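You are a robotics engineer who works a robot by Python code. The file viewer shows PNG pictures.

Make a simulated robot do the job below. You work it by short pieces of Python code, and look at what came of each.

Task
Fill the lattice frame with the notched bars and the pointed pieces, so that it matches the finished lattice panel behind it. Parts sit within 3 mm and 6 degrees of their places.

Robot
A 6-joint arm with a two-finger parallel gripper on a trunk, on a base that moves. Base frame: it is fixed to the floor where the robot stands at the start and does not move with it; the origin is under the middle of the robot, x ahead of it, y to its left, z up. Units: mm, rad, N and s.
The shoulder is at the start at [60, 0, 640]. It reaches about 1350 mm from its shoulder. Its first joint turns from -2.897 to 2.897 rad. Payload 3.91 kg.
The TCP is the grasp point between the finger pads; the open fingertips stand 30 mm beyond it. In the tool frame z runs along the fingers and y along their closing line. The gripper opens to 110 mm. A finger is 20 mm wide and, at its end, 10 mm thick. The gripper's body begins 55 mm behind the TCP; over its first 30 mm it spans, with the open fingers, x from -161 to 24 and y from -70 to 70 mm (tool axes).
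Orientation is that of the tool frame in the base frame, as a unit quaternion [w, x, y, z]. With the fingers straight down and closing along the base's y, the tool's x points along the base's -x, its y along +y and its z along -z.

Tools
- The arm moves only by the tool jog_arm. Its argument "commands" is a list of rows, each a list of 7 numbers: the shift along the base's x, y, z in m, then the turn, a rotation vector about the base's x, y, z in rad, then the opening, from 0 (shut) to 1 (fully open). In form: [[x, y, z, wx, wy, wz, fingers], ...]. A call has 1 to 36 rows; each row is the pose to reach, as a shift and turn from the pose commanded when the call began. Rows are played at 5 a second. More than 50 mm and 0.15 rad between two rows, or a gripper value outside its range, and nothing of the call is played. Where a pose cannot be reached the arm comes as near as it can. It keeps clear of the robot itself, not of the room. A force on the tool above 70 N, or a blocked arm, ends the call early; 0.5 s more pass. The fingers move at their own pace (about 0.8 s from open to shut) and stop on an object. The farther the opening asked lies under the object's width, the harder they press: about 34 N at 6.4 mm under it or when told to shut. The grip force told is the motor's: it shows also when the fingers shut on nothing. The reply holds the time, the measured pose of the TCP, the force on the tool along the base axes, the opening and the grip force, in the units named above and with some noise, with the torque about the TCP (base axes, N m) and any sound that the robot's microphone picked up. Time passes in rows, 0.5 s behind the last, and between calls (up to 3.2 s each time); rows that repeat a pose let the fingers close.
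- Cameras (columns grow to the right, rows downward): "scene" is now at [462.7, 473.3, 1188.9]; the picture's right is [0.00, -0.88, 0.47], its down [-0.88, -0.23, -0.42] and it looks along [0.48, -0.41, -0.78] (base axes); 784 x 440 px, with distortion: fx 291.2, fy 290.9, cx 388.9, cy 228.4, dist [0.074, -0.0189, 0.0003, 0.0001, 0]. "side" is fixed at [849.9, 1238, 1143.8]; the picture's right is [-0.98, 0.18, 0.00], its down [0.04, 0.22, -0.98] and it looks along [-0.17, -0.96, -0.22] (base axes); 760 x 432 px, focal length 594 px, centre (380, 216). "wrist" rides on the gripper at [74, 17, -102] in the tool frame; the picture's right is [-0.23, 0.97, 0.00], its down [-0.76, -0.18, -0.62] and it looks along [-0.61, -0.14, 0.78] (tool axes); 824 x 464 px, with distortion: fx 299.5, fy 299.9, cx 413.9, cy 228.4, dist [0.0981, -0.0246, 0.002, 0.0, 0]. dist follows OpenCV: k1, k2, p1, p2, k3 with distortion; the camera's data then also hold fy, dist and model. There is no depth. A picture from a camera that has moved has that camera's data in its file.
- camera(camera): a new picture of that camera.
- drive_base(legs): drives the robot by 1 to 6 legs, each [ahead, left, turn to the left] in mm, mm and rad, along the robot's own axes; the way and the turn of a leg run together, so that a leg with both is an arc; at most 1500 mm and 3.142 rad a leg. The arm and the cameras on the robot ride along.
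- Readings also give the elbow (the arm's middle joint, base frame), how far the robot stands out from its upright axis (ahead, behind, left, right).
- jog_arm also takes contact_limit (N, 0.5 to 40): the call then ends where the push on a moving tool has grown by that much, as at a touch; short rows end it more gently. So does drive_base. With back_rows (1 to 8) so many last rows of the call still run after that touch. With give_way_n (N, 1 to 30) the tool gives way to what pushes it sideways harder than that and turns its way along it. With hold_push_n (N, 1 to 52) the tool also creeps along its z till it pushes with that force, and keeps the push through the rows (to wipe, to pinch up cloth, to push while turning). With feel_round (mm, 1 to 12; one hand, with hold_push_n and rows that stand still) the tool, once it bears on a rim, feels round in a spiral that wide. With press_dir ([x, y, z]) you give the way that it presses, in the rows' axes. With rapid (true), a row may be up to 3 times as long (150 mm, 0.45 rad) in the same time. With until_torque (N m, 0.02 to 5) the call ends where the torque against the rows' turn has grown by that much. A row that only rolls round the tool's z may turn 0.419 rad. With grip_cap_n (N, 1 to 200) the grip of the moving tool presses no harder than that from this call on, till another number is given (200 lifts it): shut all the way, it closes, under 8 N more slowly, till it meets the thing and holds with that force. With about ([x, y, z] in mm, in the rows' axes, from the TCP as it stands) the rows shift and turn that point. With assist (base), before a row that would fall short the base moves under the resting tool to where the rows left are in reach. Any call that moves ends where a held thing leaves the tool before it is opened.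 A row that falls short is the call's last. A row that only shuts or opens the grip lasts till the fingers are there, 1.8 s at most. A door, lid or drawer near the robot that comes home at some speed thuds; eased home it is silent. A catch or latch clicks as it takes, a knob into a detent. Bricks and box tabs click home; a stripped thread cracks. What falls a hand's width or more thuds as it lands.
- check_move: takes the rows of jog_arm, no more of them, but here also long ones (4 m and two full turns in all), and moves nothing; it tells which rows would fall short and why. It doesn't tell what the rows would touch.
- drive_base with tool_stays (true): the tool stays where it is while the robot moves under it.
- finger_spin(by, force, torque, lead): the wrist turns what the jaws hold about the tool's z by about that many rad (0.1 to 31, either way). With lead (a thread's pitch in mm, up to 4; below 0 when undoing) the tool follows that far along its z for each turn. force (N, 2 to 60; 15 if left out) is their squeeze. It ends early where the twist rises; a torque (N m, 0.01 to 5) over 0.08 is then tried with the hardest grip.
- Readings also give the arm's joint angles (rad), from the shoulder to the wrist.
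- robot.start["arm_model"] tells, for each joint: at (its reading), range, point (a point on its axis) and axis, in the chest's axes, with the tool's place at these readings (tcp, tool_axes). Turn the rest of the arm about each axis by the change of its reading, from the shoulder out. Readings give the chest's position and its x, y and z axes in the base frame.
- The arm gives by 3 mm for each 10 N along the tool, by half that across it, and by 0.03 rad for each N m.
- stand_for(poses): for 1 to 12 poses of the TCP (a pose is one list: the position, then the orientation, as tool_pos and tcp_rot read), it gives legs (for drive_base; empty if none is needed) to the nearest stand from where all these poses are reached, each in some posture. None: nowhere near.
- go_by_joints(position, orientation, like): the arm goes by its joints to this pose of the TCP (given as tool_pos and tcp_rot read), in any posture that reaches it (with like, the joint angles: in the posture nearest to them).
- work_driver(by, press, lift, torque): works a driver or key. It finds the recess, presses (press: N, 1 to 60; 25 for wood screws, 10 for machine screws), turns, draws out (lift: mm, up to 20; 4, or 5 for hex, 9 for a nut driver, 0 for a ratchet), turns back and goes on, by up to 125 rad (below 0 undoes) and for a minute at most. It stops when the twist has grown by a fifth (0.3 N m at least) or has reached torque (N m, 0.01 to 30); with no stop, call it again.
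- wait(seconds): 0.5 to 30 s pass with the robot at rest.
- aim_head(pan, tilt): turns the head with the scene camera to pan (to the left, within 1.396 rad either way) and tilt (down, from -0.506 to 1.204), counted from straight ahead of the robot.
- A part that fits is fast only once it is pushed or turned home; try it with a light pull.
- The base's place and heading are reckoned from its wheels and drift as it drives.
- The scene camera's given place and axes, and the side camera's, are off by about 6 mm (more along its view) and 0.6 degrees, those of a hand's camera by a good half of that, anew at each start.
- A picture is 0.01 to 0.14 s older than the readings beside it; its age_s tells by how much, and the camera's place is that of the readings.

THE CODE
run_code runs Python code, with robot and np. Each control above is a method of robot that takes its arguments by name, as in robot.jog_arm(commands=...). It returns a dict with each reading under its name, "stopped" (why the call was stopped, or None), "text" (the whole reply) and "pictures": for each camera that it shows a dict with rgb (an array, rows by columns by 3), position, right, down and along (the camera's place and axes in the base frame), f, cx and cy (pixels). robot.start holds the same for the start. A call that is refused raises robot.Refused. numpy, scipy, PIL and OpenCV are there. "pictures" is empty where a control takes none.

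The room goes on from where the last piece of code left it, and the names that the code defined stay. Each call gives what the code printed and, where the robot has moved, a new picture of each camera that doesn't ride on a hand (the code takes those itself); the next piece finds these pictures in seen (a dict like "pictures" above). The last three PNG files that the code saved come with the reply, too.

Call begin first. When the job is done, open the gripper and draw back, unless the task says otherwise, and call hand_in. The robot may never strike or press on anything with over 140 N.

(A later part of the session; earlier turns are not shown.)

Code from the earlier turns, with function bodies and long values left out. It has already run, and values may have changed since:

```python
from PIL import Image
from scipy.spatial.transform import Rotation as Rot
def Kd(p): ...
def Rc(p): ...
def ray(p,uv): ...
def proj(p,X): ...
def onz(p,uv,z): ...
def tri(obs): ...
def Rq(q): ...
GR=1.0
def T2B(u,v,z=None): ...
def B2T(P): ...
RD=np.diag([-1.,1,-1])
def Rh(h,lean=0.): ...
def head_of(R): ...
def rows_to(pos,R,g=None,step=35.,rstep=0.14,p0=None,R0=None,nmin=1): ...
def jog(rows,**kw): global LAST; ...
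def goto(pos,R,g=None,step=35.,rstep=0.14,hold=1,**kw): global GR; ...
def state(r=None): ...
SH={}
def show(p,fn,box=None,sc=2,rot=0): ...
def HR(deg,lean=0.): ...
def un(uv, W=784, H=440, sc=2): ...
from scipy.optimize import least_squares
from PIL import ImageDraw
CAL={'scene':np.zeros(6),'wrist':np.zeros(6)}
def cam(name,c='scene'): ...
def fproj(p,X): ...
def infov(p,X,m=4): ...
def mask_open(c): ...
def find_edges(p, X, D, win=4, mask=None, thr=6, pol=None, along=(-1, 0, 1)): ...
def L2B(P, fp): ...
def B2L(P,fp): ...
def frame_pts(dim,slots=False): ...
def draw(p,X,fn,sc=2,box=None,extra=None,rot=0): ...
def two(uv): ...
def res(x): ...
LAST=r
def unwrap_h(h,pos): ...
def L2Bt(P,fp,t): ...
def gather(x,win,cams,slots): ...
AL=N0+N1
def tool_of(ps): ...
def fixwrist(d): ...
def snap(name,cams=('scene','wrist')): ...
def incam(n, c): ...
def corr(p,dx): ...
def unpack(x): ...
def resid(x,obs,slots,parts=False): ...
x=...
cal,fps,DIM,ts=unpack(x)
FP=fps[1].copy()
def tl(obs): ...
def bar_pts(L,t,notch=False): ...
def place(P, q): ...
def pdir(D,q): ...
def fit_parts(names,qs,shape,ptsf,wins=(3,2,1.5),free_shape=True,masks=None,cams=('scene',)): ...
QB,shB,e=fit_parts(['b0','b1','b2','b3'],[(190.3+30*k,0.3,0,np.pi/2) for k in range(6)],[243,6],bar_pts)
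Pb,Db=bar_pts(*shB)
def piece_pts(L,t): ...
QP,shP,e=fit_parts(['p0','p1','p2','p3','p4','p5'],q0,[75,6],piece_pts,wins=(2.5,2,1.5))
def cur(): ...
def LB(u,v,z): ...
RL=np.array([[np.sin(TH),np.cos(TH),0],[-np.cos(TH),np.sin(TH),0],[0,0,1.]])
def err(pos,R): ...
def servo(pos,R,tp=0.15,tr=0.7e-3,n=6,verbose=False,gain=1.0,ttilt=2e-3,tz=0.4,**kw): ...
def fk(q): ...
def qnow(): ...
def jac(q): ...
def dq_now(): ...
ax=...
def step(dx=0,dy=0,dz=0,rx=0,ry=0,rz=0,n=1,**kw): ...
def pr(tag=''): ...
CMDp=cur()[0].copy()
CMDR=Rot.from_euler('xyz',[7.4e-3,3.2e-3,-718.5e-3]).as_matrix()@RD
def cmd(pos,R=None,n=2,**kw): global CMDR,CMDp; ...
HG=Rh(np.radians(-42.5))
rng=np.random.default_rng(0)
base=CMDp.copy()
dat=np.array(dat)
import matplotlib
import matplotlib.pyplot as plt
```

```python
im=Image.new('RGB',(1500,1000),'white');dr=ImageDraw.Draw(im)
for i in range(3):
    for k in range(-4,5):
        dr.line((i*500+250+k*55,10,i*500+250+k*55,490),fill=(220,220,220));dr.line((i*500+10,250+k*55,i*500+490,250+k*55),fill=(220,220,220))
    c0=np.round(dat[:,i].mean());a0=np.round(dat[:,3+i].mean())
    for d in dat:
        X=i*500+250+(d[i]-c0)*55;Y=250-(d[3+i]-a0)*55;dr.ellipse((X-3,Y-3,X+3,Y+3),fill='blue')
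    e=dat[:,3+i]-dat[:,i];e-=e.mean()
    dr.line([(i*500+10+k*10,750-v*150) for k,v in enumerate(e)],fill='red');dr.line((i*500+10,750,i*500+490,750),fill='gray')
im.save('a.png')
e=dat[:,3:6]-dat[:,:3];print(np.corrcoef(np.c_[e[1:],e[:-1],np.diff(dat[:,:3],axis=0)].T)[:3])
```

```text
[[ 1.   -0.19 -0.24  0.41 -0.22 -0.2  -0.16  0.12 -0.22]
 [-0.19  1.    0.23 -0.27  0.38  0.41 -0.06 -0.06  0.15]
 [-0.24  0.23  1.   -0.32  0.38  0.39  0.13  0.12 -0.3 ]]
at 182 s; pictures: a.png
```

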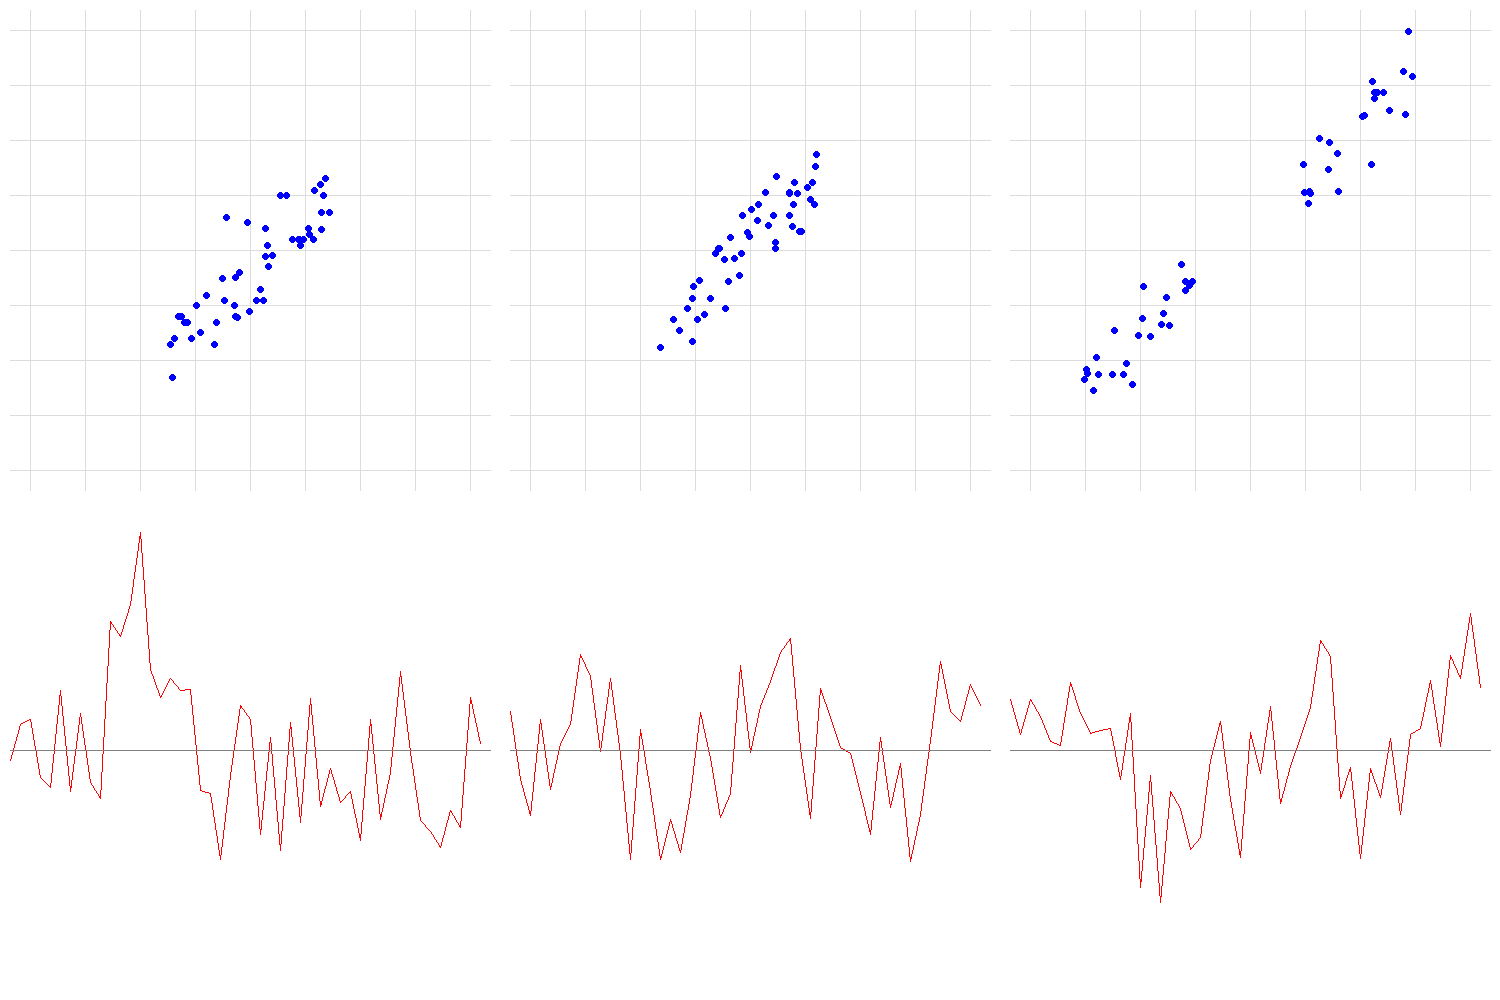

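```python
BIAS=(dat[-12:,3:6]-dat[-12:,:3]).mean(0)
NOW=None
def look(update=True,alpha=0.35,zupd=True):
    global BIAS,NOW
    p=robot.camera(camera='scene')['pictures']['scene'];NOW=p
    t,R=tool_of(p)
    if update:
        e=t-CMDp-BIAS
        if not zupd: e[2]=0
        BIAS=BIAS+alpha*e
    return t,R
def resync():
    global CMDp,CMDR
    t,R=cur();CMDp=t-BIAS;CMDR=R
def go(pos,R=None,g=None,step=30.,rstep=0.13,hold=1,**kw):
    global CMDp,CMDR,GR
    R=CMDR if R is None else R
    tgt=np.array(pos,float)-BIAS
    seq,g=rows_to(tgt,R,g,step,rstep,CMDp,CMDR);GR=g
    p0,R0=CMDp.copy(),CMDR.copy()
    bd=np.zeros(3);bR=Rot.identity();CH=20
    for k in range(0,len(seq),CH):
        ch=seq[k:k+CH]
        rows=[list((d-bd)/1000)+list((Ri*bR.inv()).as_rotvec())+[g] for d,Ri in ch]
        if k+CH>=len(seq): rows+=[rows[-1]]*hold
        r=jog(rows,**kw);bd,bR=ch[-1]
        if r['stopped']:
            resync();raise RuntimeError('stopped: '+str(r['stopped']))
        CMDp=p0+bd;CMDR=bR.as_matrix()@R0
    return r
def grip(w,n=2,**kw):
    global GR
    GR=w/110.;r=jog([[0,0,0,0,0,0,GR]]*n,**kw)
    if r['stopped']: resync();raise RuntimeError('stopped: '+str(r['stopped']))
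    return r
def loc(p): return B2L(p,FP)[0]
def rep(tag,t,R,Rt=None):
    Rt=CMDR if Rt is None else Rt
    print(tag,'at',loc(t),'rot err',RL.T@Rot.from_matrix(R@Rt.T).as_rotvec()*1e3,'F',RL.T@np.array(LAST.get('mean force',LAST['ft_force'])),'w',LAST['gripper_width'],'gf',LAST['finger_force'])
def set_ori(Rt,n=5,verbose=False):
    # bring the reached orientation to the grid value nearest Rt, with the command in the middle of its cell
    for i in range(n):
        t,R=look(False)
        e=Rot.from_matrix(R@Rt.T).as_rotvec();c=Rot.from_matrix(CMDR@R.T).as_rotvec()
        if verbose: print('  ori err',RL.T@e*1e3,'cmd-act',RL.T@c*1e3)
        et=Rt.T@e; fix=np.where(abs(et)>np.array([6e-3,6e-3,4.6e-3]),-np.sign(et)*8.7e-3,0)
        if not fix.any() and abs(R.T@c).max()<2.5e-3: break
        go(CMDp+BIAS,Rot.from_rotvec(Rt@fix).as_matrix()@R)
    return t,R
def land(pos,tol=0.3,n=6,ztol=0.8,axes=None):
    # repeat until the landing is within tol
    for i in range(n):
        if i: go(np.array(pos)+[0,0,2.5],hold=0)
        go(pos);t,R=look()
        e=t-pos
        eh=np.hypot(*e[:2]) if axes is None else abs(e@axes)
        if eh<tol and abs(e[2])<ztol: break
    return t,R,i
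q=QB[0];ZG=20.
go(LB(q[0],q[1],60),HR(0),g=15/110);look()
go(LB(q[0],q[1],40));look();set_ori(HR(0),verbose=True)
t,R,i=land(LB(q[0],q[1],36),tol=0.6);rep('above',t,R,HR(0))
t,R,i=land(LB(q[0],q[1],ZG),tol=0.3,axes=R[:,1]);rep('round',t,R,HR(0));print(i,BIAS)
d=snap('g0a');draw(cam('g0a'),np.vstack([L2B(place(Pb,q),FP) for q in QB]),'a.png')
```

```text
ori err [ 0.6   0.46 -0.7 ] cmd-act [-0.6  -0.46  0.7 ]
above at [190.3    0.44  36.34] rot err [ 0.97  0.48 -0.75] F [1.3  0.65 1.2 ] w 15.1 gf 0.0
round at [190.14   0.03  20.33] rot err [ 1.16  0.46 -0.78] F [-0.09 -0.35 -0.5 ] w 15.1 gf 0.1
3 [ 0.19  1.32 -0.58]
at 189 s; pictures: scene, side, a.png
```

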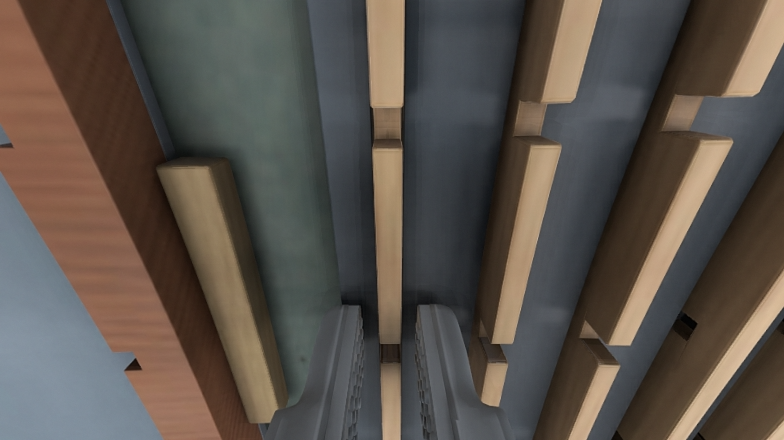

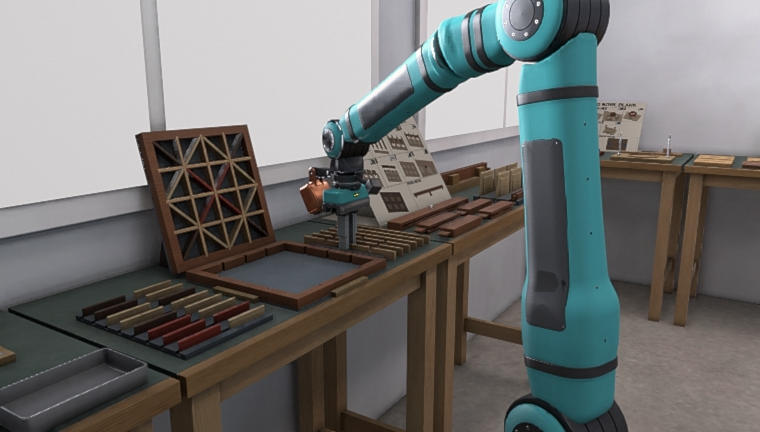

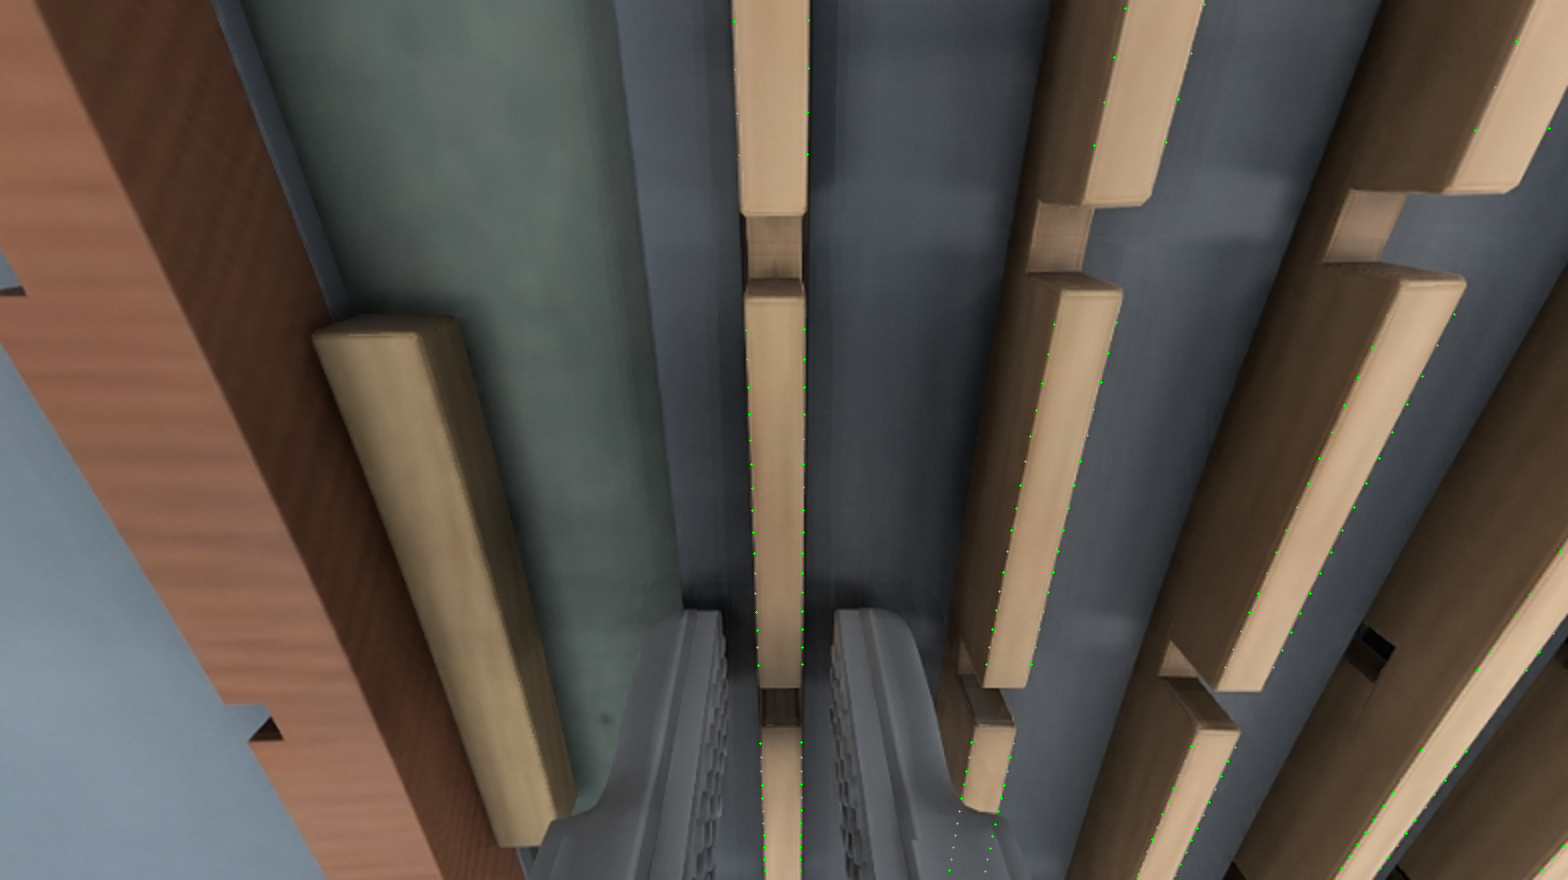

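```python
def part_T(q):  # base pose (p,R) of a part from frame-local q
    return LB(*q[:3]),RL@Rot.from_euler('z',q[3]).as_matrix()
def held_pts(kind):
    P=[];D=[]
    if kind in('low','up'):
        ss=np.array([s_ for s_ in np.arange(-118,119,1.5) if kind=='up' or min(abs(s_-k*60) for k in(-1,0,1))>6])
        P=[(s_,sg*2.95,-0.15) for sg in(-1,1) for s_ in ss];D=[(1,0,0)]*len(P)
    else:
        ss=np.arange(-33,33.1,1.)
        P=[(s_,sg*2.97,-0.6) for sg in(-1,1) for s_ in ss];D=[(1,0,0)]*len(P)
    return np.array(P,float),np.array(D,float)
def hadj(H,y):  # y: dx,dy,dz (mm, part axes), pitch, yaw (mrad)
    return H[0]+H[1]@y[:3],H[1]@Rot.from_rotvec([0,y[3]*1e-3,y[4]*1e-3]).as_matrix()
def measure_bar(name,H,kind,fn=None):
    P,D=held_pts(kind);y=np.zeros(5);ps={c:incam(name,c) for c in('scene','wrist')}
    for win in(5,2.5,1.5):
        p_,R_=hadj(H,y);X=P@R_.T+p_;DD=D@R_.T;obs=[]
        for c,sel in(('scene',X[:,0]<-14),('wrist',X[:,0]>16)):
            ii=np.where(sel)[0];i,m,nn=find_edges(ps[c],X[ii],DD[ii],win,None,thr=5);obs.append((c,ii[i],m,nn))
        def rs(z,parts=False):
            p_,R_=hadj(H,z[:5]);o=[]
            for c,i,m,nn in obs:
                PP=P[i].copy()
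                if c=='wrist': PP[:,1]+=z[5]+z[6]*np.sign(PP[:,1])
                o.append(((fproj(ps[c],PP@R_.T+p_)-m)*nn).sum(1)*(1 if c=='scene' else 0.0))
            return o if parts else np.r_[np.concatenate(o),z[0]*10,z[1]*.1,z[2]*0.5,z[3]*0.02,z[4]*0.01,z[5:]]
        S=least_squares(rs,np.r_[y,0,0],loss='soft_l1',f_scale=0.2);y=S.x[:5]
    o=rs(S.x,True)
    if fn:
        p_,R_=hadj(H,y);X=P@R_.T+p_
        a=draw(ps['scene'],X,None,sc=2,box=(240,0,540,440));b=draw(ps['wrist'],X,None,sc=2,box=(250,0,550,440))
        im=Image.new('RGB',(1200,880));im.paste(a,(0,0));im.paste(b,(600,0));im.save(fn)
    return y,len(o[0]),np.median(abs(o[0]))
def H_of(name,q):
    t,R=SH[name]['tool'];pp,Rp=part_T(q)
    Rp_t=R.T@Rp
    if Rp_t[0,0]<0: Rp_t=Rp_t@np.diag([-1,-1,1.])
    return R.T@(pp-t),Rp_t
H=H_of('g0a',q);print(H[0],Rot.from_matrix(H[1]@np.diag([1,-1,-1.])).as_rotvec()*1e3)
print('before',measure_bar('g0a',H,'low'))
grip(0,n=5);t,R=look(False);rep('shut',t,R,HR(0));snap('g0b');H=H_of('g0b',q)
print('shut',measure_bar('g0b',H,'low'))
go(LB(q[0],q[1],ZG+8),step=4);t,R=look();rep('lift',t,R,HR(0))
go(LB(q[0],q[1],ZG+50));t,R=look();rep('lift',t,R,HR(0));snap('g0c')
print('lifted',measure_bar('g0c',H,'low','a.png'))
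```

```text
[-0.08  0.21 20.27] [ 0.46  1.16 -0.76]
before (array([ 0.  , -0.02,  0.43,  2.52,  0.56]), 70, np.float64(0.10059462040826948))
shut at [190.16   0.15  20.07] rot err [ 0.48  0.48 -0.63] F [-0.1  -0.1   0.17] w 5.1 gf 34.1
shut (array([ 0.  , -0.23,  0.42,  2.31,  0.52]), 70, np.float64(0.12875771836185235))
lift at [189.2    0.61  28.68] rot err [ 0.23  0.14 -0.58] F [ 0.48 -0.23 -0.2 ] w 5.1 gf 33.9
lift at [190.69  -0.2   69.14] rot err [-0.68  0.65 -0.88] F [ 0.9  -0.39  0.8 ] w 5.1 gf 33.7
lifted (array([-0.  , -0.23,  0.81, -1.26,  0.17]), 70, np.float64(0.15121233201940515))
at 192 s; pictures: scene, side, a.png
```

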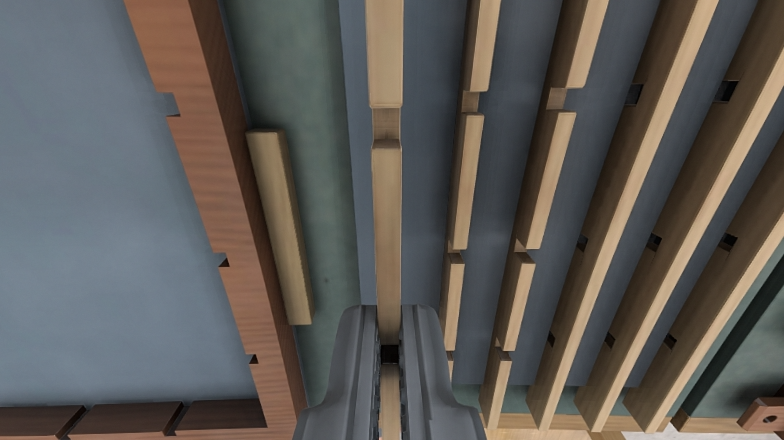

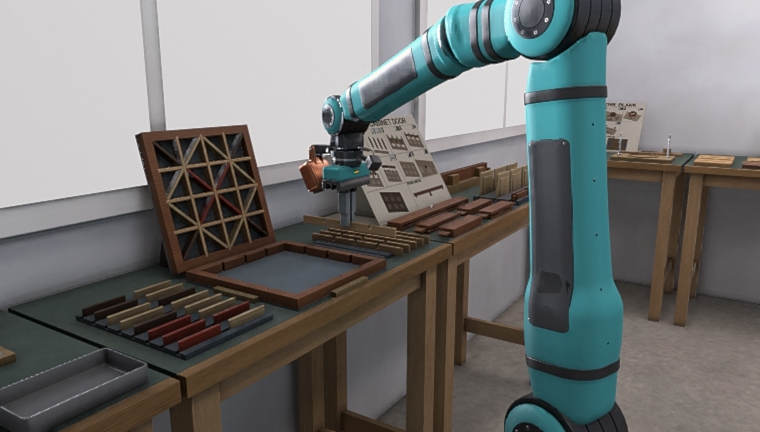

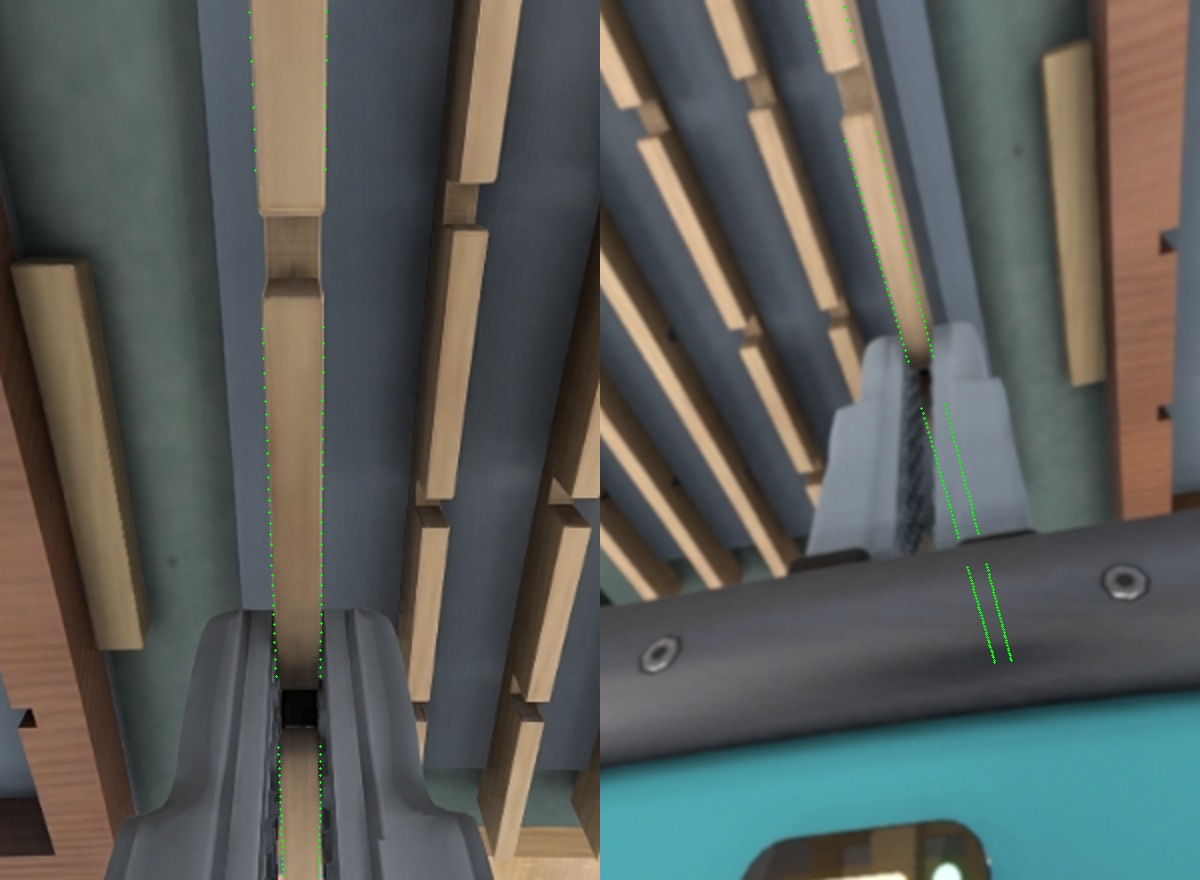

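```python
y,_,_=measure_bar('g0c',H,'low');H=hadj(H,np.array([0,y[1],0,0,y[4]]))
def tool_for(H,uvz,R):   # TCP position that puts the part's bottom centre over (u,v) with its top at z
    c=R@(H[0]+H[1]@np.array([0,0,-18.]));return LB(uvz[0],uvz[1],uvz[2]-18)-c
def ends(H,t,R,L):
    return np.array([loc(t+R@(H[0]+H[1]@np.array([s_*L/2,0,-18.]))) for s_ in(-1,1)])
def ori_for(H,hdeg):
    psi=np.arctan2(H[1][1,0],H[1][0,0]);return HR(hdeg)@Rot.from_euler('z',-psi).as_matrix()
tg=(0,60);Rt=ori_for(H,-90)
go(LB(100,0,80),HR(0));go(LB(0,30,80),Rt);look()
go(tool_for(H,(*tg,40),Rt));look();t,R=set_ori(Rt,verbose=True)
for z in (30,26,23,21):
    go(tool_for(H,(*tg,z),R));t,R=look();print(ends(H,t,R,243).ravel(),BIAS)
rep('hover',t,R,Rt);snap('h0');print(measure_bar('h0',H,'low'))
P,D=frame_pts(DIM,True);draw(cam('h0'),L2B(P,FP),'a.png')
```

```text
ori err [-2.03 -3.72  1.28] cmd-act [ 2.03  3.72 -1.28]
  ori err [-2.15 -3.68  1.31] cmd-act [ 0.11 -0.05 -0.03]
[ 122.57   59.98   12.62 -120.43   59.63   11.89] [-0.46  0.87 -0.42]
[ 121.46   60.26    8.74 -121.54   59.91    7.95] [-0.43  0.87 -0.3 ]
[ 121.69   60.74    5.63 -121.31   60.4     4.86] [-0.33  0.69 -0.21]
[ 120.76   60.14    3.55 -122.23   59.83    2.71] [-0.16  0.88 -0.17]
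hover at [-0.85 59.62 41.15] rot err [-2.14 -3.94  1.26] F [-0.24  0.86 -0.2 ] w 5.1 gf 34.3
(array([ -0.  ,  -0.17,   0.08, -10.19,  -1.76]), 70, np.float64(0.10198467066633893))
at 201 s; pictures: scene, side, a.png
```

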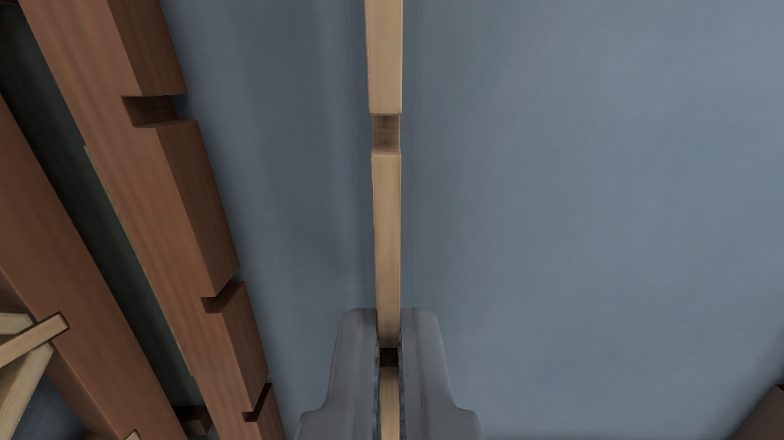

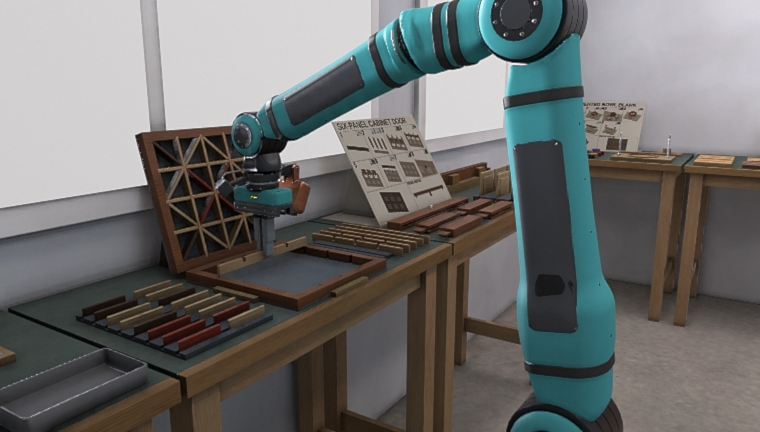

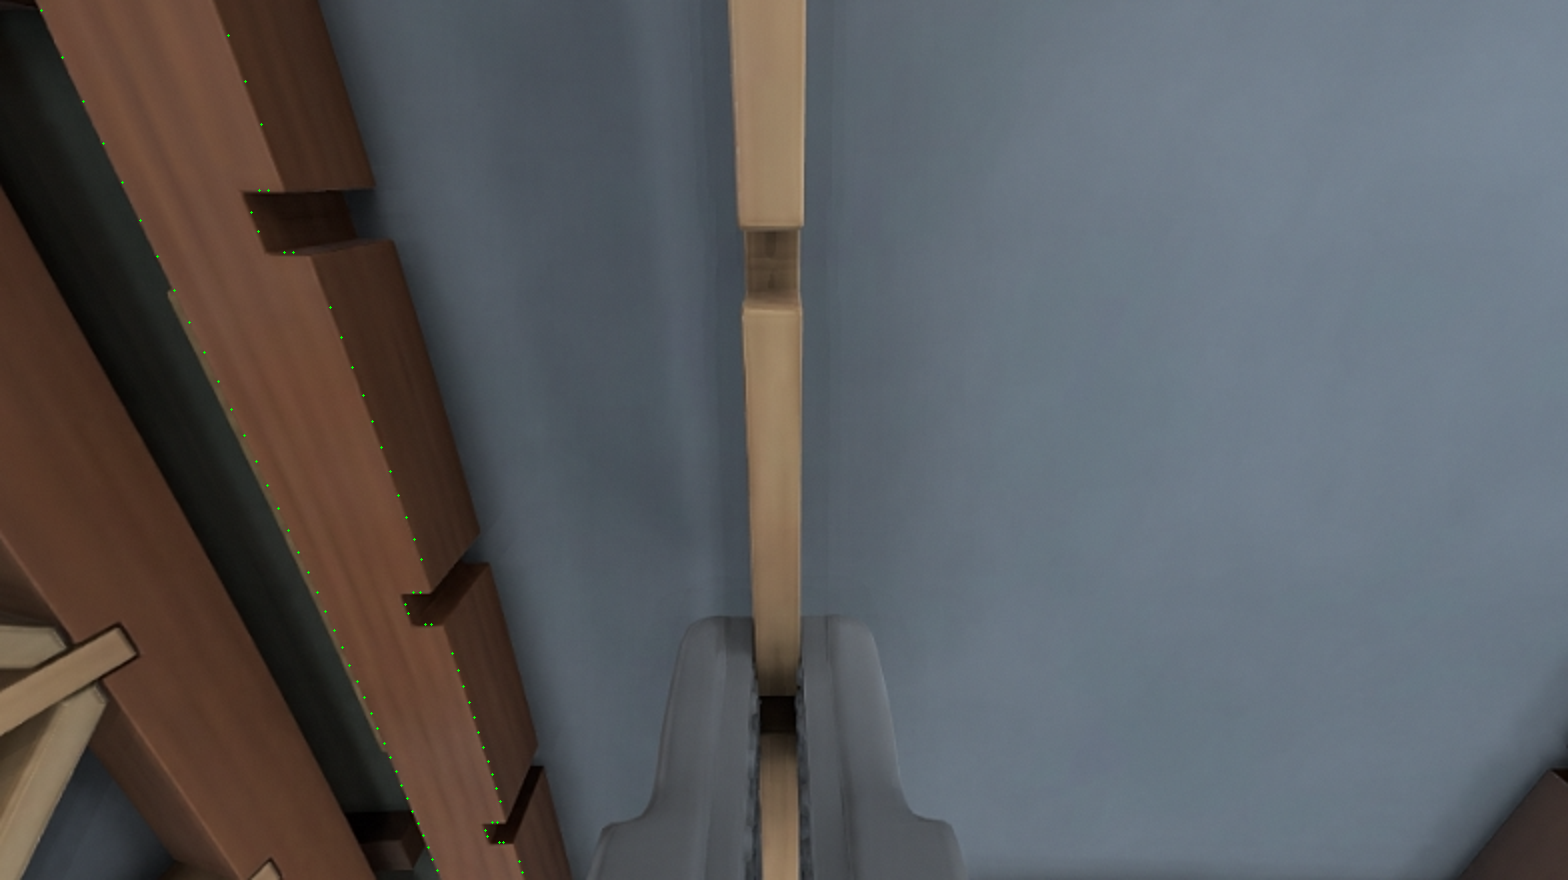

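```python
ref=incam('e8','scene')
segs=[((358,621),(385,622),0,-10),((395,634),(423,702),1,55.15),((421,730),(338,872),1,55.15),((312,638),(170,795),0,-10),
      ((1194,615),(1224,614),0,-10),((1181,626),(1152,698),1,-55.15),((1156,726),(1238,872),1,-55.15),((1270,636),(1420,792),0,-10)]
def backp(p,uv,ax,val):
    v=ray(p,uv);o=p['position'];return o+v*((val-o[ax])/v[:,ax])[:,None]
XF=[];DF=[]
for a,b,ax,val in segs:
    a,b=two(a),two(b);n=max(5,int(np.linalg.norm(a-b)/3));uv=a+(b-a)*np.linspace(0,1,n)[:,None]
    X=backp(ref,uv,ax,val);D_=np.gradient(X,axis=0);D_/=np.linalg.norm(D_,axis=1)[:,None]
    i,m,nn=find_edges(ref,X,D_,3,None,thr=2);XF.append(backp(ref,m,ax,val));DF.append(D_[i])
XF=np.vstack(XF);DF=np.vstack(DF);print(len(XF))
def track(n,rot=False):
    p=dict(ref);p['rgb']=SH[n]['scene']['rgb'];z=np.zeros(6)
    def mv(z): return XF@Rot.from_rotvec(z[3:]*1e-3).as_matrix().T+z[:3]
    for win in(7,4,2,1.5):
        i,m,nn=find_edges(p,mv(z),DF,win,None,thr=3)
        S=least_squares(lambda z:np.r_[((fproj(p,mv(z)[i])-m)*nn).sum(1),z[3:]*(0.01 if rot else 100)],z,loss='soft_l1',f_scale=0.2);z=S.x
    return z,np.median(abs(S.fun))
NN=AL+['b0','b1','b2','b3','p0','p1','p2','p3','p4','p5'];T_=[]
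for n in NN:
    z,e=track(n);z6,e6=track(n,True);t,R=SH[n]['tool'];dd=R.T@(np.array(SH[n]['r']['tool_pos'])-t)
    dr=Rot.from_matrix(R.T@Rq(SH[n]['r']['tcp_rot'])).as_rotvec()*1e3
    print(n.ljust(5),'fingers',z[:3],'%.2f'%e,'6dof',z6,'%.2f'%e6,' reading-derived',dd,dr);T_.append(np.r_[z[:3],dd])
T_=np.array(T_);print(T_.std(0),(T_[:,:3]-T_[:,3:]).std(0));print(np.corrcoef(T_.T)[:3,3:])
```

```text
105
s0    fingers [0.42 0.1  0.08] 0.40 6dof [-0.25 -0.17  0.05 -4.29 37.03  3.08] 0.38  reading-derived [-1.17 -0.1   1.38] [-0.99  0.66 -1.42]
m0    fingers [0.79 0.12 0.37] 0.31 6dof [  0.08  -0.69   0.38 -11.75  39.32  10.22] 0.36  reading-derived [-0.21 -0.2  -0.93] [ 0.6  -0.28 -1.09]
s1    fingers [-0.13 -0.39  0.71] 0.47 6dof [-1.01  0.35  0.6  12.07 74.47  0.1 ] 0.46  reading-derived [-0.59 -0.07  0.34] [-0.1   1.24  1.55]
c135  fingers [-0.48 -0.61  0.57] 0.21 6dof [ -1.1   -1.65  -0.03 -21.33  54.89  17.22] 0.32  reading-derived [ 0.24  0.47 -0.79] [ 0.07  1.27 -1.09]
c90   fingers [-1.04 -0.38  0.56] 0.17 6dof [ -1.63  -1.96   0.26 -24.37  41.86  25.25] 0.31  reading-derived [-0.42 -0.71  0.82] [-0.22  0.09 -1.46]
c45   fingers [-0.73  0.62  0.16] 0.26 6dof [ -1.39   0.87   0.1    4.31   4.51 -11.24] 0.19  reading-derived [-0.93 -0.39 -0.7 ] [-0.81  0.33  1.82]
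c0    fingers [-1.12  0.79 -0.38] 0.23 6dof [-1.34  1.11  0.06 -0.43  9.51 -6.77] 0.21  reading-derived [ 0.15  0.01 -0.37] [-0.83 -2.05 -0.77]
c-45  fingers [-0.47  1.14 -0.31] 0.22 6dof [  0.75  -1.12  -0.05 -31.44 -81.35  20.14] 0.52  reading-derived [1.12 0.66 0.14] [ 0.85  0.97 -1.11]
c-90  fingers [ 0.09  0.94 -0.31] 0.14 6dof [ -0.46  -0.28   0.01 -22.14  42.18  18.87] 0.28  reading-derived [-0.06  0.11  0.13] [ 0.71 -0.96  0.1 ]
d0    fingers [ 0.08  0.93 -0.31] 0.21 6dof [ -0.21   0.35  -0.01 -12.11  25.42   8.77] 0.32  reading-derived [ 0.65 -0.33  0.11] [ 1.19 -0.55 -0.16]
e0    fingers [ 0.33  0.29 -0.46] 0.39 6dof [  0.29  -2.42   0.21 -40.52  29.34  32.7 ] 0.42  reading-derived [0.9  0.56 0.9 ] [-0.06 -0.79 -1.98]
e1    fingers [ 0.13  0.95 -0.29] 0.15 6dof [ -0.52  -0.15   0.02 -20.31  47.42  17.43] 0.29  reading-derived [-1.03 -0.13 -0.31] [0.61 0.17 1.57]
e2    fingers [0.78 1.32 0.33] 0.15 6dof [ -0.17   0.11   0.27 -17.    45.34  14.92] 0.32  reading-derived [ 0.06  0.39 -0.  ] [-2.43 -1.42  2.58]
e3    fingers [-0.81  1.14 -0.15] 0.20 6dof [ -1.29   0.57   0.12 -13.26  41.9    9.46] 0.36  reading-derived [ 0.99 -0.32 -0.92] [0.46 0.51 0.31]
e4    fingers [-0.58  1.21  0.16] 0.11 6dof [ -1.75  -0.11   0.04 -18.18  49.92  14.72] 0.36  reading-derived [ 0.06  1.51 -0.43] [ 1.21  0.49 -0.49]
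e5    fingers [-0.75  0.82 -0.51] 0.16 6dof [ -1.51  -0.21  -0.16 -19.51  56.65  16.93] 0.34  reading-derived [-0.25  0.17  1.13] [-0.42 -0.26 -0.07]
e6    fingers [-1.04  0.56  0.39] 0.13 6dof [ -2.25  -1.07   0.29 -23.52  54.97  19.9 ] 0.26  reading-derived [-0.35 -0.3   0.08] [0.68 0.37 1.19]
e7    fingers [-1.01 -0.4  -0.31] 0.22 6dof [ -1.63  -0.93   0.06 -12.3   47.24   9.59] 0.32  reading-derived [ 0.2  -0.35 -0.86] [ 0.2  -0.61 -0.28]
e8    fingers [-0.41 -0.34 -0.4 ] 0.14 6dof [ -0.79  -0.95  -0.08 -13.04  33.8   11.04] 0.22  reading-derived [ 0.29 -0.12  0.25] [ 1.54  1.11 -0.98]
e9    fingers [-0.36 -0.57 -0.37] 0.23 6dof [ -0.97  -1.46   0.   -17.85  42.89  13.62] 0.26  reading-derived [ 0.35 -0.85  0.03] [-2.26 -0.31  1.77]
b0    fingers [-1.02 -0.4  -0.37] 0.17 6dof [ -1.52  -0.99   0.04 -13.16  42.09  10.24] 0.31  reading-derived [-0.47  0.34 -0.13] [-3.96  0.52  0.56]
b1    fingers [-0.9   1.01 -0.04] 0.32 6dof [ -1.67  -0.03   0.02 -16.63  45.21  13.46] 0.32  reading-derived [-0.18  0.08  0.41] [-1.77 -0.94  1.45]
b2    fingers [-0.69  1.15  0.09] 0.16 6dof [ -1.57   0.2    0.06 -12.89  37.25  11.12] 0.35  reading-derived [ 0.24 -0.03 -0.37] [ 0.95 -1.05  0.11]
b3    fingers [ 0.13  0.96 -0.23] 0.19 6dof [ -0.33   0.48   0.1  -10.99  34.43   7.66] 0.33  reading-derived [ 0.42 -0.61  0.18] [1.48 1.04 1.87]
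p0    fingers [-1.09  0.82 -0.35] 0.18 6dof [ -0.56  -3.36  -0.06 -58.95 -10.49  51.55] 0.48  reading-derived [-0.25 -0.49  0.14] [0.41 0.18 0.02]
p1    fingers [ 0.19  0.97 -0.24] 0.27 6dof [ -0.39  -0.13   0.   -20.33  41.56  16.27] 0.35  reading-derived [-0.03 -0.01  1.02] [0.29 1.33 1.74]
p2    fingers [ 0.1   1.09 -0.1 ] 0.42 6dof [ -0.66   0.5    0.   -11.32  51.33   9.67] 0.34  reading-derived [0.57 0.34 0.19] [-0.73  0.42  1.8 ]
p3    fingers [ 0.05  0.86 -0.4 ] 0.24 6dof [ -0.48   0.14   0.05 -15.65  41.34  12.45] 0.26  reading-derived [-0.06  0.49 -0.05] [-0.17 -2.67  0.96]
p4    fingers [-0.51  0.12  1.39] 0.32 6dof [-0.13 -0.32  1.37 -6.1  11.56 -0.05] 0.27  reading-derived [ 0.44 -1.06 -0.46] [-2.87 -0.68  1.62]
p5    fingers [-0.94 -0.34 -0.3 ] 0.12 6dof [ -1.57  -0.87   0.04 -11.72  44.63   8.54] 0.36  reading-derived [1.61 0.04 0.6 ] [-1.79  2.26  0.95]
[0.56 0.63 0.43 0.62 0.5  0.6 ] [0.87 0.67 0.82]
[[-0.08  0.16  0.16]
 [ 0.06  0.31 -0.02]
 [-0.2  -0.24 -0.24]]
at 201 s; pictures: none, as the robot has not moved
```

```python
A=np.vstack([np.c_[-SH[n]['tool'][1].T,np.eye(3)] for n in NN]);b=T_[:,:3].ravel()
S=least_squares(lambda z:A@z-b,np.zeros(6),loss='soft_l1',f_scale=0.1);print('w,c from fingers',S.x,np.median(abs(S.fun)));wF=S.x[:3].copy()
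_corr0=corr
def corr(p,dx):
    q=_corr0(p,dx[:12])
    if len(dx)>12: q['position']=q['position']+dx[12:15]
    return q
def unpack(x): return dict(scene=np.r_[x[:6],x[29:35],x[41:44]],wrist=np.r_[x[6:12],x[35:41]]),[x[12:16],x[16:20]],x[20:25],[x[25:27],x[27:29]]
def resid(x,obs,slots,parts=False):
    cal,fps,dim,ts=unpack(x);P,D=frame_pts(dim,slots);o=[]
    for n,c,k,i,m,nn in obs:
        o.append(((fproj(corr(SH[n][c],cal[c]),L2Bt(P[i],fps[k],ts[k]))-m)*nn).sum(1))
    if parts: return o
    return np.r_[np.concatenate(o),x[:12]/50,x[25:29]/5,(x[22:25]-[60,7,6])/20,x[29:41]*10,x[41:]/10]
x2=np.r_[x[:29],np.zeros(12),wF];x2[12:15]+=wF;x2[16:19]+=wF;x2[:6]=[0.17,-2.2,-5.1,-0.8,-1.8,10.7];x2[6:12]=[0.15,3.07,-2.15,7.35,5.16,1.9]
for win,fs in (({'scene':1.5,'wrist':2.5},.3),({'scene':1.5,'wrist':2},.25),({'scene':1.5,'wrist':1.5},.2)):
    obs=gather(x2,win,['scene','wrist'],True)
    S=least_squares(resid,x2,args=(obs,True),loss='soft_l1',f_scale=fs,x_scale='jac',max_nfev=25);x2=S.x
print(len(S.fun),np.median(abs(S.fun)),unpack(x2))
for (n,c,k,i,m,nn),rr in zip(obs,resid(x2,obs,True,True)): print(n,c,len(i),'%.2f'%np.median(abs(rr)),end=' | ')
```

```text
w,c from fingers [-0.84  0.01 -1.29 -0.41  0.32  1.09] 0.10440401602233784
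11967 0.15810792123535114 ({'scene': array([ 0.02, -2.22, -5.28, -0.33, -2.18, 10.4 , -0.03,  0.01, -0.44, -0.38, -0.04, -0.09, -0.79,  0.02, -1.24]), 'wrist': array([-0.63,  1.56, -1.33,  5.87,  6.47,  2.62, -0.11,  0.14, -0.16, -0.49, -0.  , -0.  ])}, [array([828.79, 139.68, 801.6 ,  -0.74]), array([838.17, 149.4 , 801.58,  -0.74])], array([116.96, 134.88,  59.96,   6.78,   4.99]), [array([0.15, 0.  ]), array([0.36, 0.24])])
s0 scene 461 0.14 | s0 wrist 196 0.18 | m0 scene 207 0.11 | m0 wrist 230 0.14 | s1 scene 349 0.12 | s1 wrist 198 0.20 | c135 scene 451 0.16 | c135 wrist 261 0.22 | c90 scene 493 0.13 | c90 wrist 239 0.20 | c45 scene 437 0.13 | c45 wrist 287 0.18 | c0 scene 436 0.19 | c0 wrist 230 0.18 | c-45 scene 423 0.14 | c-45 wrist 278 0.18 | c-90 scene 491 0.14 | c-90 wrist 240 0.19 | d0 scene 322 0.13 | d0 wrist 239 0.22 | e0 scene 377 0.12 | e0 wrist 265 0.14 | e1 scene 448 0.13 | e1 wrist 211 0.18 | e2 scene 228 0.10 | e2 wrist 237 0.20 | e3 scene 247 0.17 | e3 wrist 250 0.25 | e4 scene 285 0.17 | e4 wrist 211 0.21 | e5 scene 238 0.13 | e5 wrist 249 0.20 | e6 scene 356 0.17 | e6 wrist 261 0.21 | e7 scene 324 0.17 | e7 wrist 168 0.19 | e8 scene 258 0.11 | e8 wrist 195 0.16 | e9 scene 427 0.12 | e9 wrist 230 0.19 |
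at 201 s; pictures: none, as the robot has not moved
```

```python
x=x2;cal,fps,DIM,ts=unpack(x);CAL.update({k:v.copy() for k,v in cal.items()});FP=fps[1].copy();O=FP[:2].copy();TH=FP[3];print(FP.tolist())
RL=np.array([[np.sin(TH),np.cos(TH),0],[-np.cos(TH),np.sin(TH),0],[0,0,1.]])
QB,shB,e=fit_parts(['b0','b1','b2','b3'],QB,shB,bar_pts,wins=(2,1.5));print(np.c_[QB[:,:3],np.degrees(QB[:,3])],shB,e)
QP,shP,e=fit_parts(['p0','p1','p2','p3','p4','p5'],QP,shP,piece_pts,wins=(2,1.5));print(QP[[0,7,8,15]],shP,e)
q=QB[0];H=H_of('g0b',q);print(H[0])
for n in('g0b','g0c','h0'): print(n,measure_bar(n,H,'low'))
def notch_x(name,H,s0=-60):
    # measured position of the notch's two top edges along the bar
    out=[]
    for c,s0 in(('scene',-60),('wrist',60)):
        p=incam(name,c);o=[]
        for sg in(-1,1):
            P=np.array([(s0+sg*3.6,yy,-0.1) for yy in(-1.5,-.5,.5,1.5)]);X=P@H[1].T+H[0];DD=np.tile(H[1][:,1],(4,1))
            i,m,nn=find_edges(p,X,DD,4,None,thr=3)
            if len(i): o.append(((backp(p,m,2,X[0,2])-H[0])@H[1][:,0]).mean()-s0)
        out.append(np.round(o,2).tolist())
    return out
for n in('g0a','g0b','g0c','h0'): print(n,notch_x(n,H))
y,_,_=measure_bar('h0',H,'low','a.png')
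```

```text
[838.1687683619473, 149.4003465257431, 801.5785150450012, -0.7404312187295824]
[[189.99   0.04   0.03  90.  ]
 [219.95   0.07   0.03  89.99]
 [249.98   0.06   0.03  89.98]
 [279.95   0.05   0.03  89.97]
 [309.92   0.02   0.03  89.96]
 [339.93  -0.03   0.03  89.95]] [242.83   5.8 ] 0.16406713923453642
[[-219.99  117.06   -0.36    0.  ]
 [-220.13 -107.05   -0.36   -0.  ]
 [-309.97  117.     -0.36    0.  ]
 [-310.13 -106.93   -0.36   -0.  ]] [74.71  5.48] 0.19541405380473592
[ 0.62 -0.26 21.07]
g0b (array([ 0.  , -0.23,  0.47,  1.63,  0.63]), 68, np.float64(0.13473409477969642))
g0c (array([-0.  , -0.24,  1.15, -5.85,  0.02]), 68, np.float64(0.15169397954803063))
h0 (array([-0.  , -0.32,  0.05, -8.19, -1.44]), 70, np.float64(0.10589980071660682))
g0a [[-3.51, 3.57], [-3.48, 3.58]]
g0b [[-3.52, 3.63], [-3.48, 3.55]]
g0c [[-3.51, 3.53], [-3.42, 3.49]]
h0 [[-3.8, 3.64], [-3.64, 3.64]]
at 201 s; pictures: a.png
```

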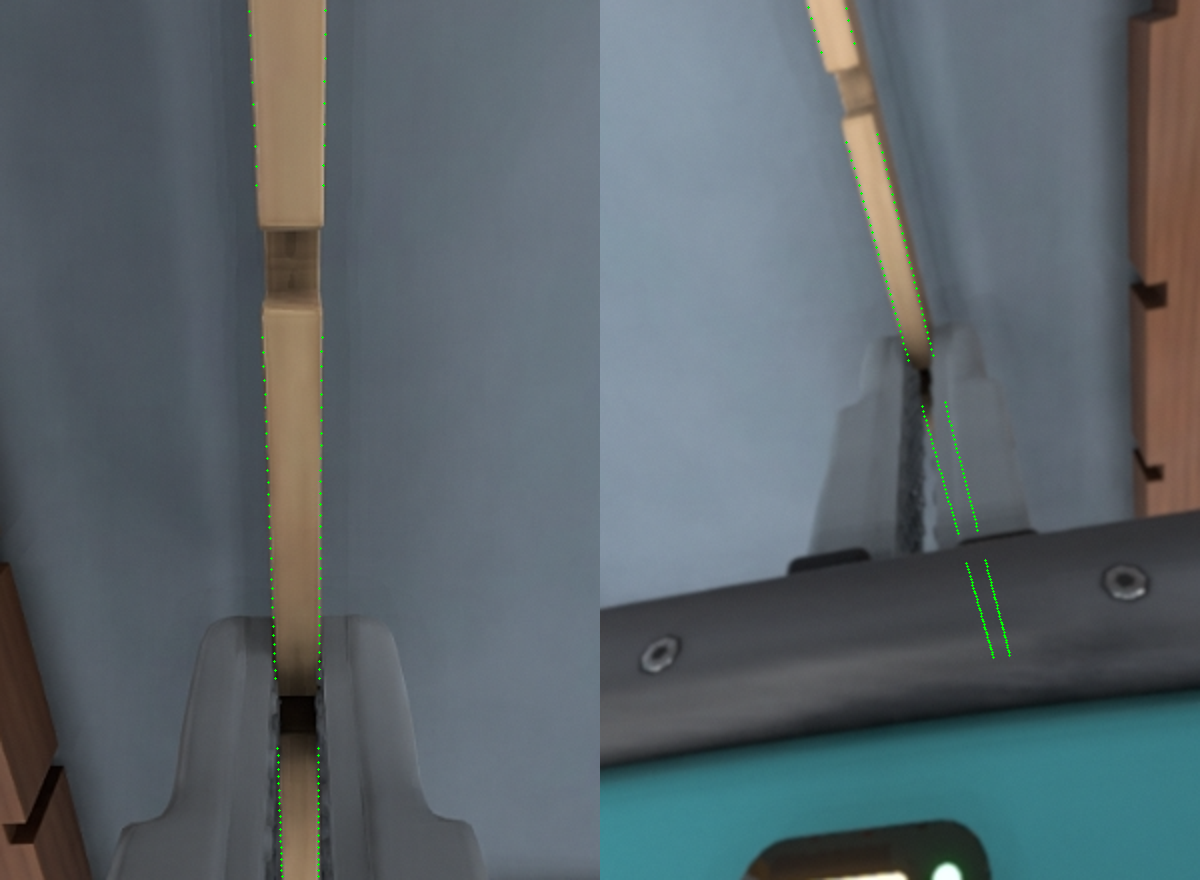

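```python
H=hadj(H,np.array([0,-0.26,0,0,0]));Rt=ori_for(H,-90)
def force(sec=0.6):
    global LAST
    LAST=robot.wait(seconds=sec);return RL.T@np.array(LAST['mean force'])
F0=force(1.0);print('F0',F0)
t,R=look(False)
for z in (22.5,20,16,13):
    go(tool_for(H,(*tg,z),R));f=force()-F0;t,R=look(update=z>18)
    snap('i');m=measure_bar('i',H,'low')
    print(z,ends(H,t,R,243).ravel(),'F',f,'inhand',m[0])
    if abs(f[2])>3: break
show(robot.camera(camera='side')['pictures']['side'],'a.png',box=(170,200,400,320),sc=6)
```

```text
F0 [-0.14  0.25 -0.1 ]
22.5 [ 120.88   60.4     5.01 -122.12   60.1     4.24] F [ 0.12 -0.21 -0.04] inhand [-0.   -0.05  0.11 -8.71 -1.4 ]
20 [ 121.95   60.56    2.51 -121.05   60.26    1.74] F [0.31 0.04 0.12] inhand [ -0.    -0.06   0.12 -10.55  -1.65]
16 [ 121.92   60.42   -1.81 -121.08   60.1    -2.49] F [-0.18 -0.11  0.01] inhand [ 0.   -0.07 -0.09 -5.4  -2.23]
13 [ 121.04   60.53   -5.29 -121.96   60.16   -6.07] F [ 0.04 -0.   -0.18] inhand [ 0.   -0.07 -0.09 -5.85 -1.61]
at 206 s; pictures: scene, side, a.png
```

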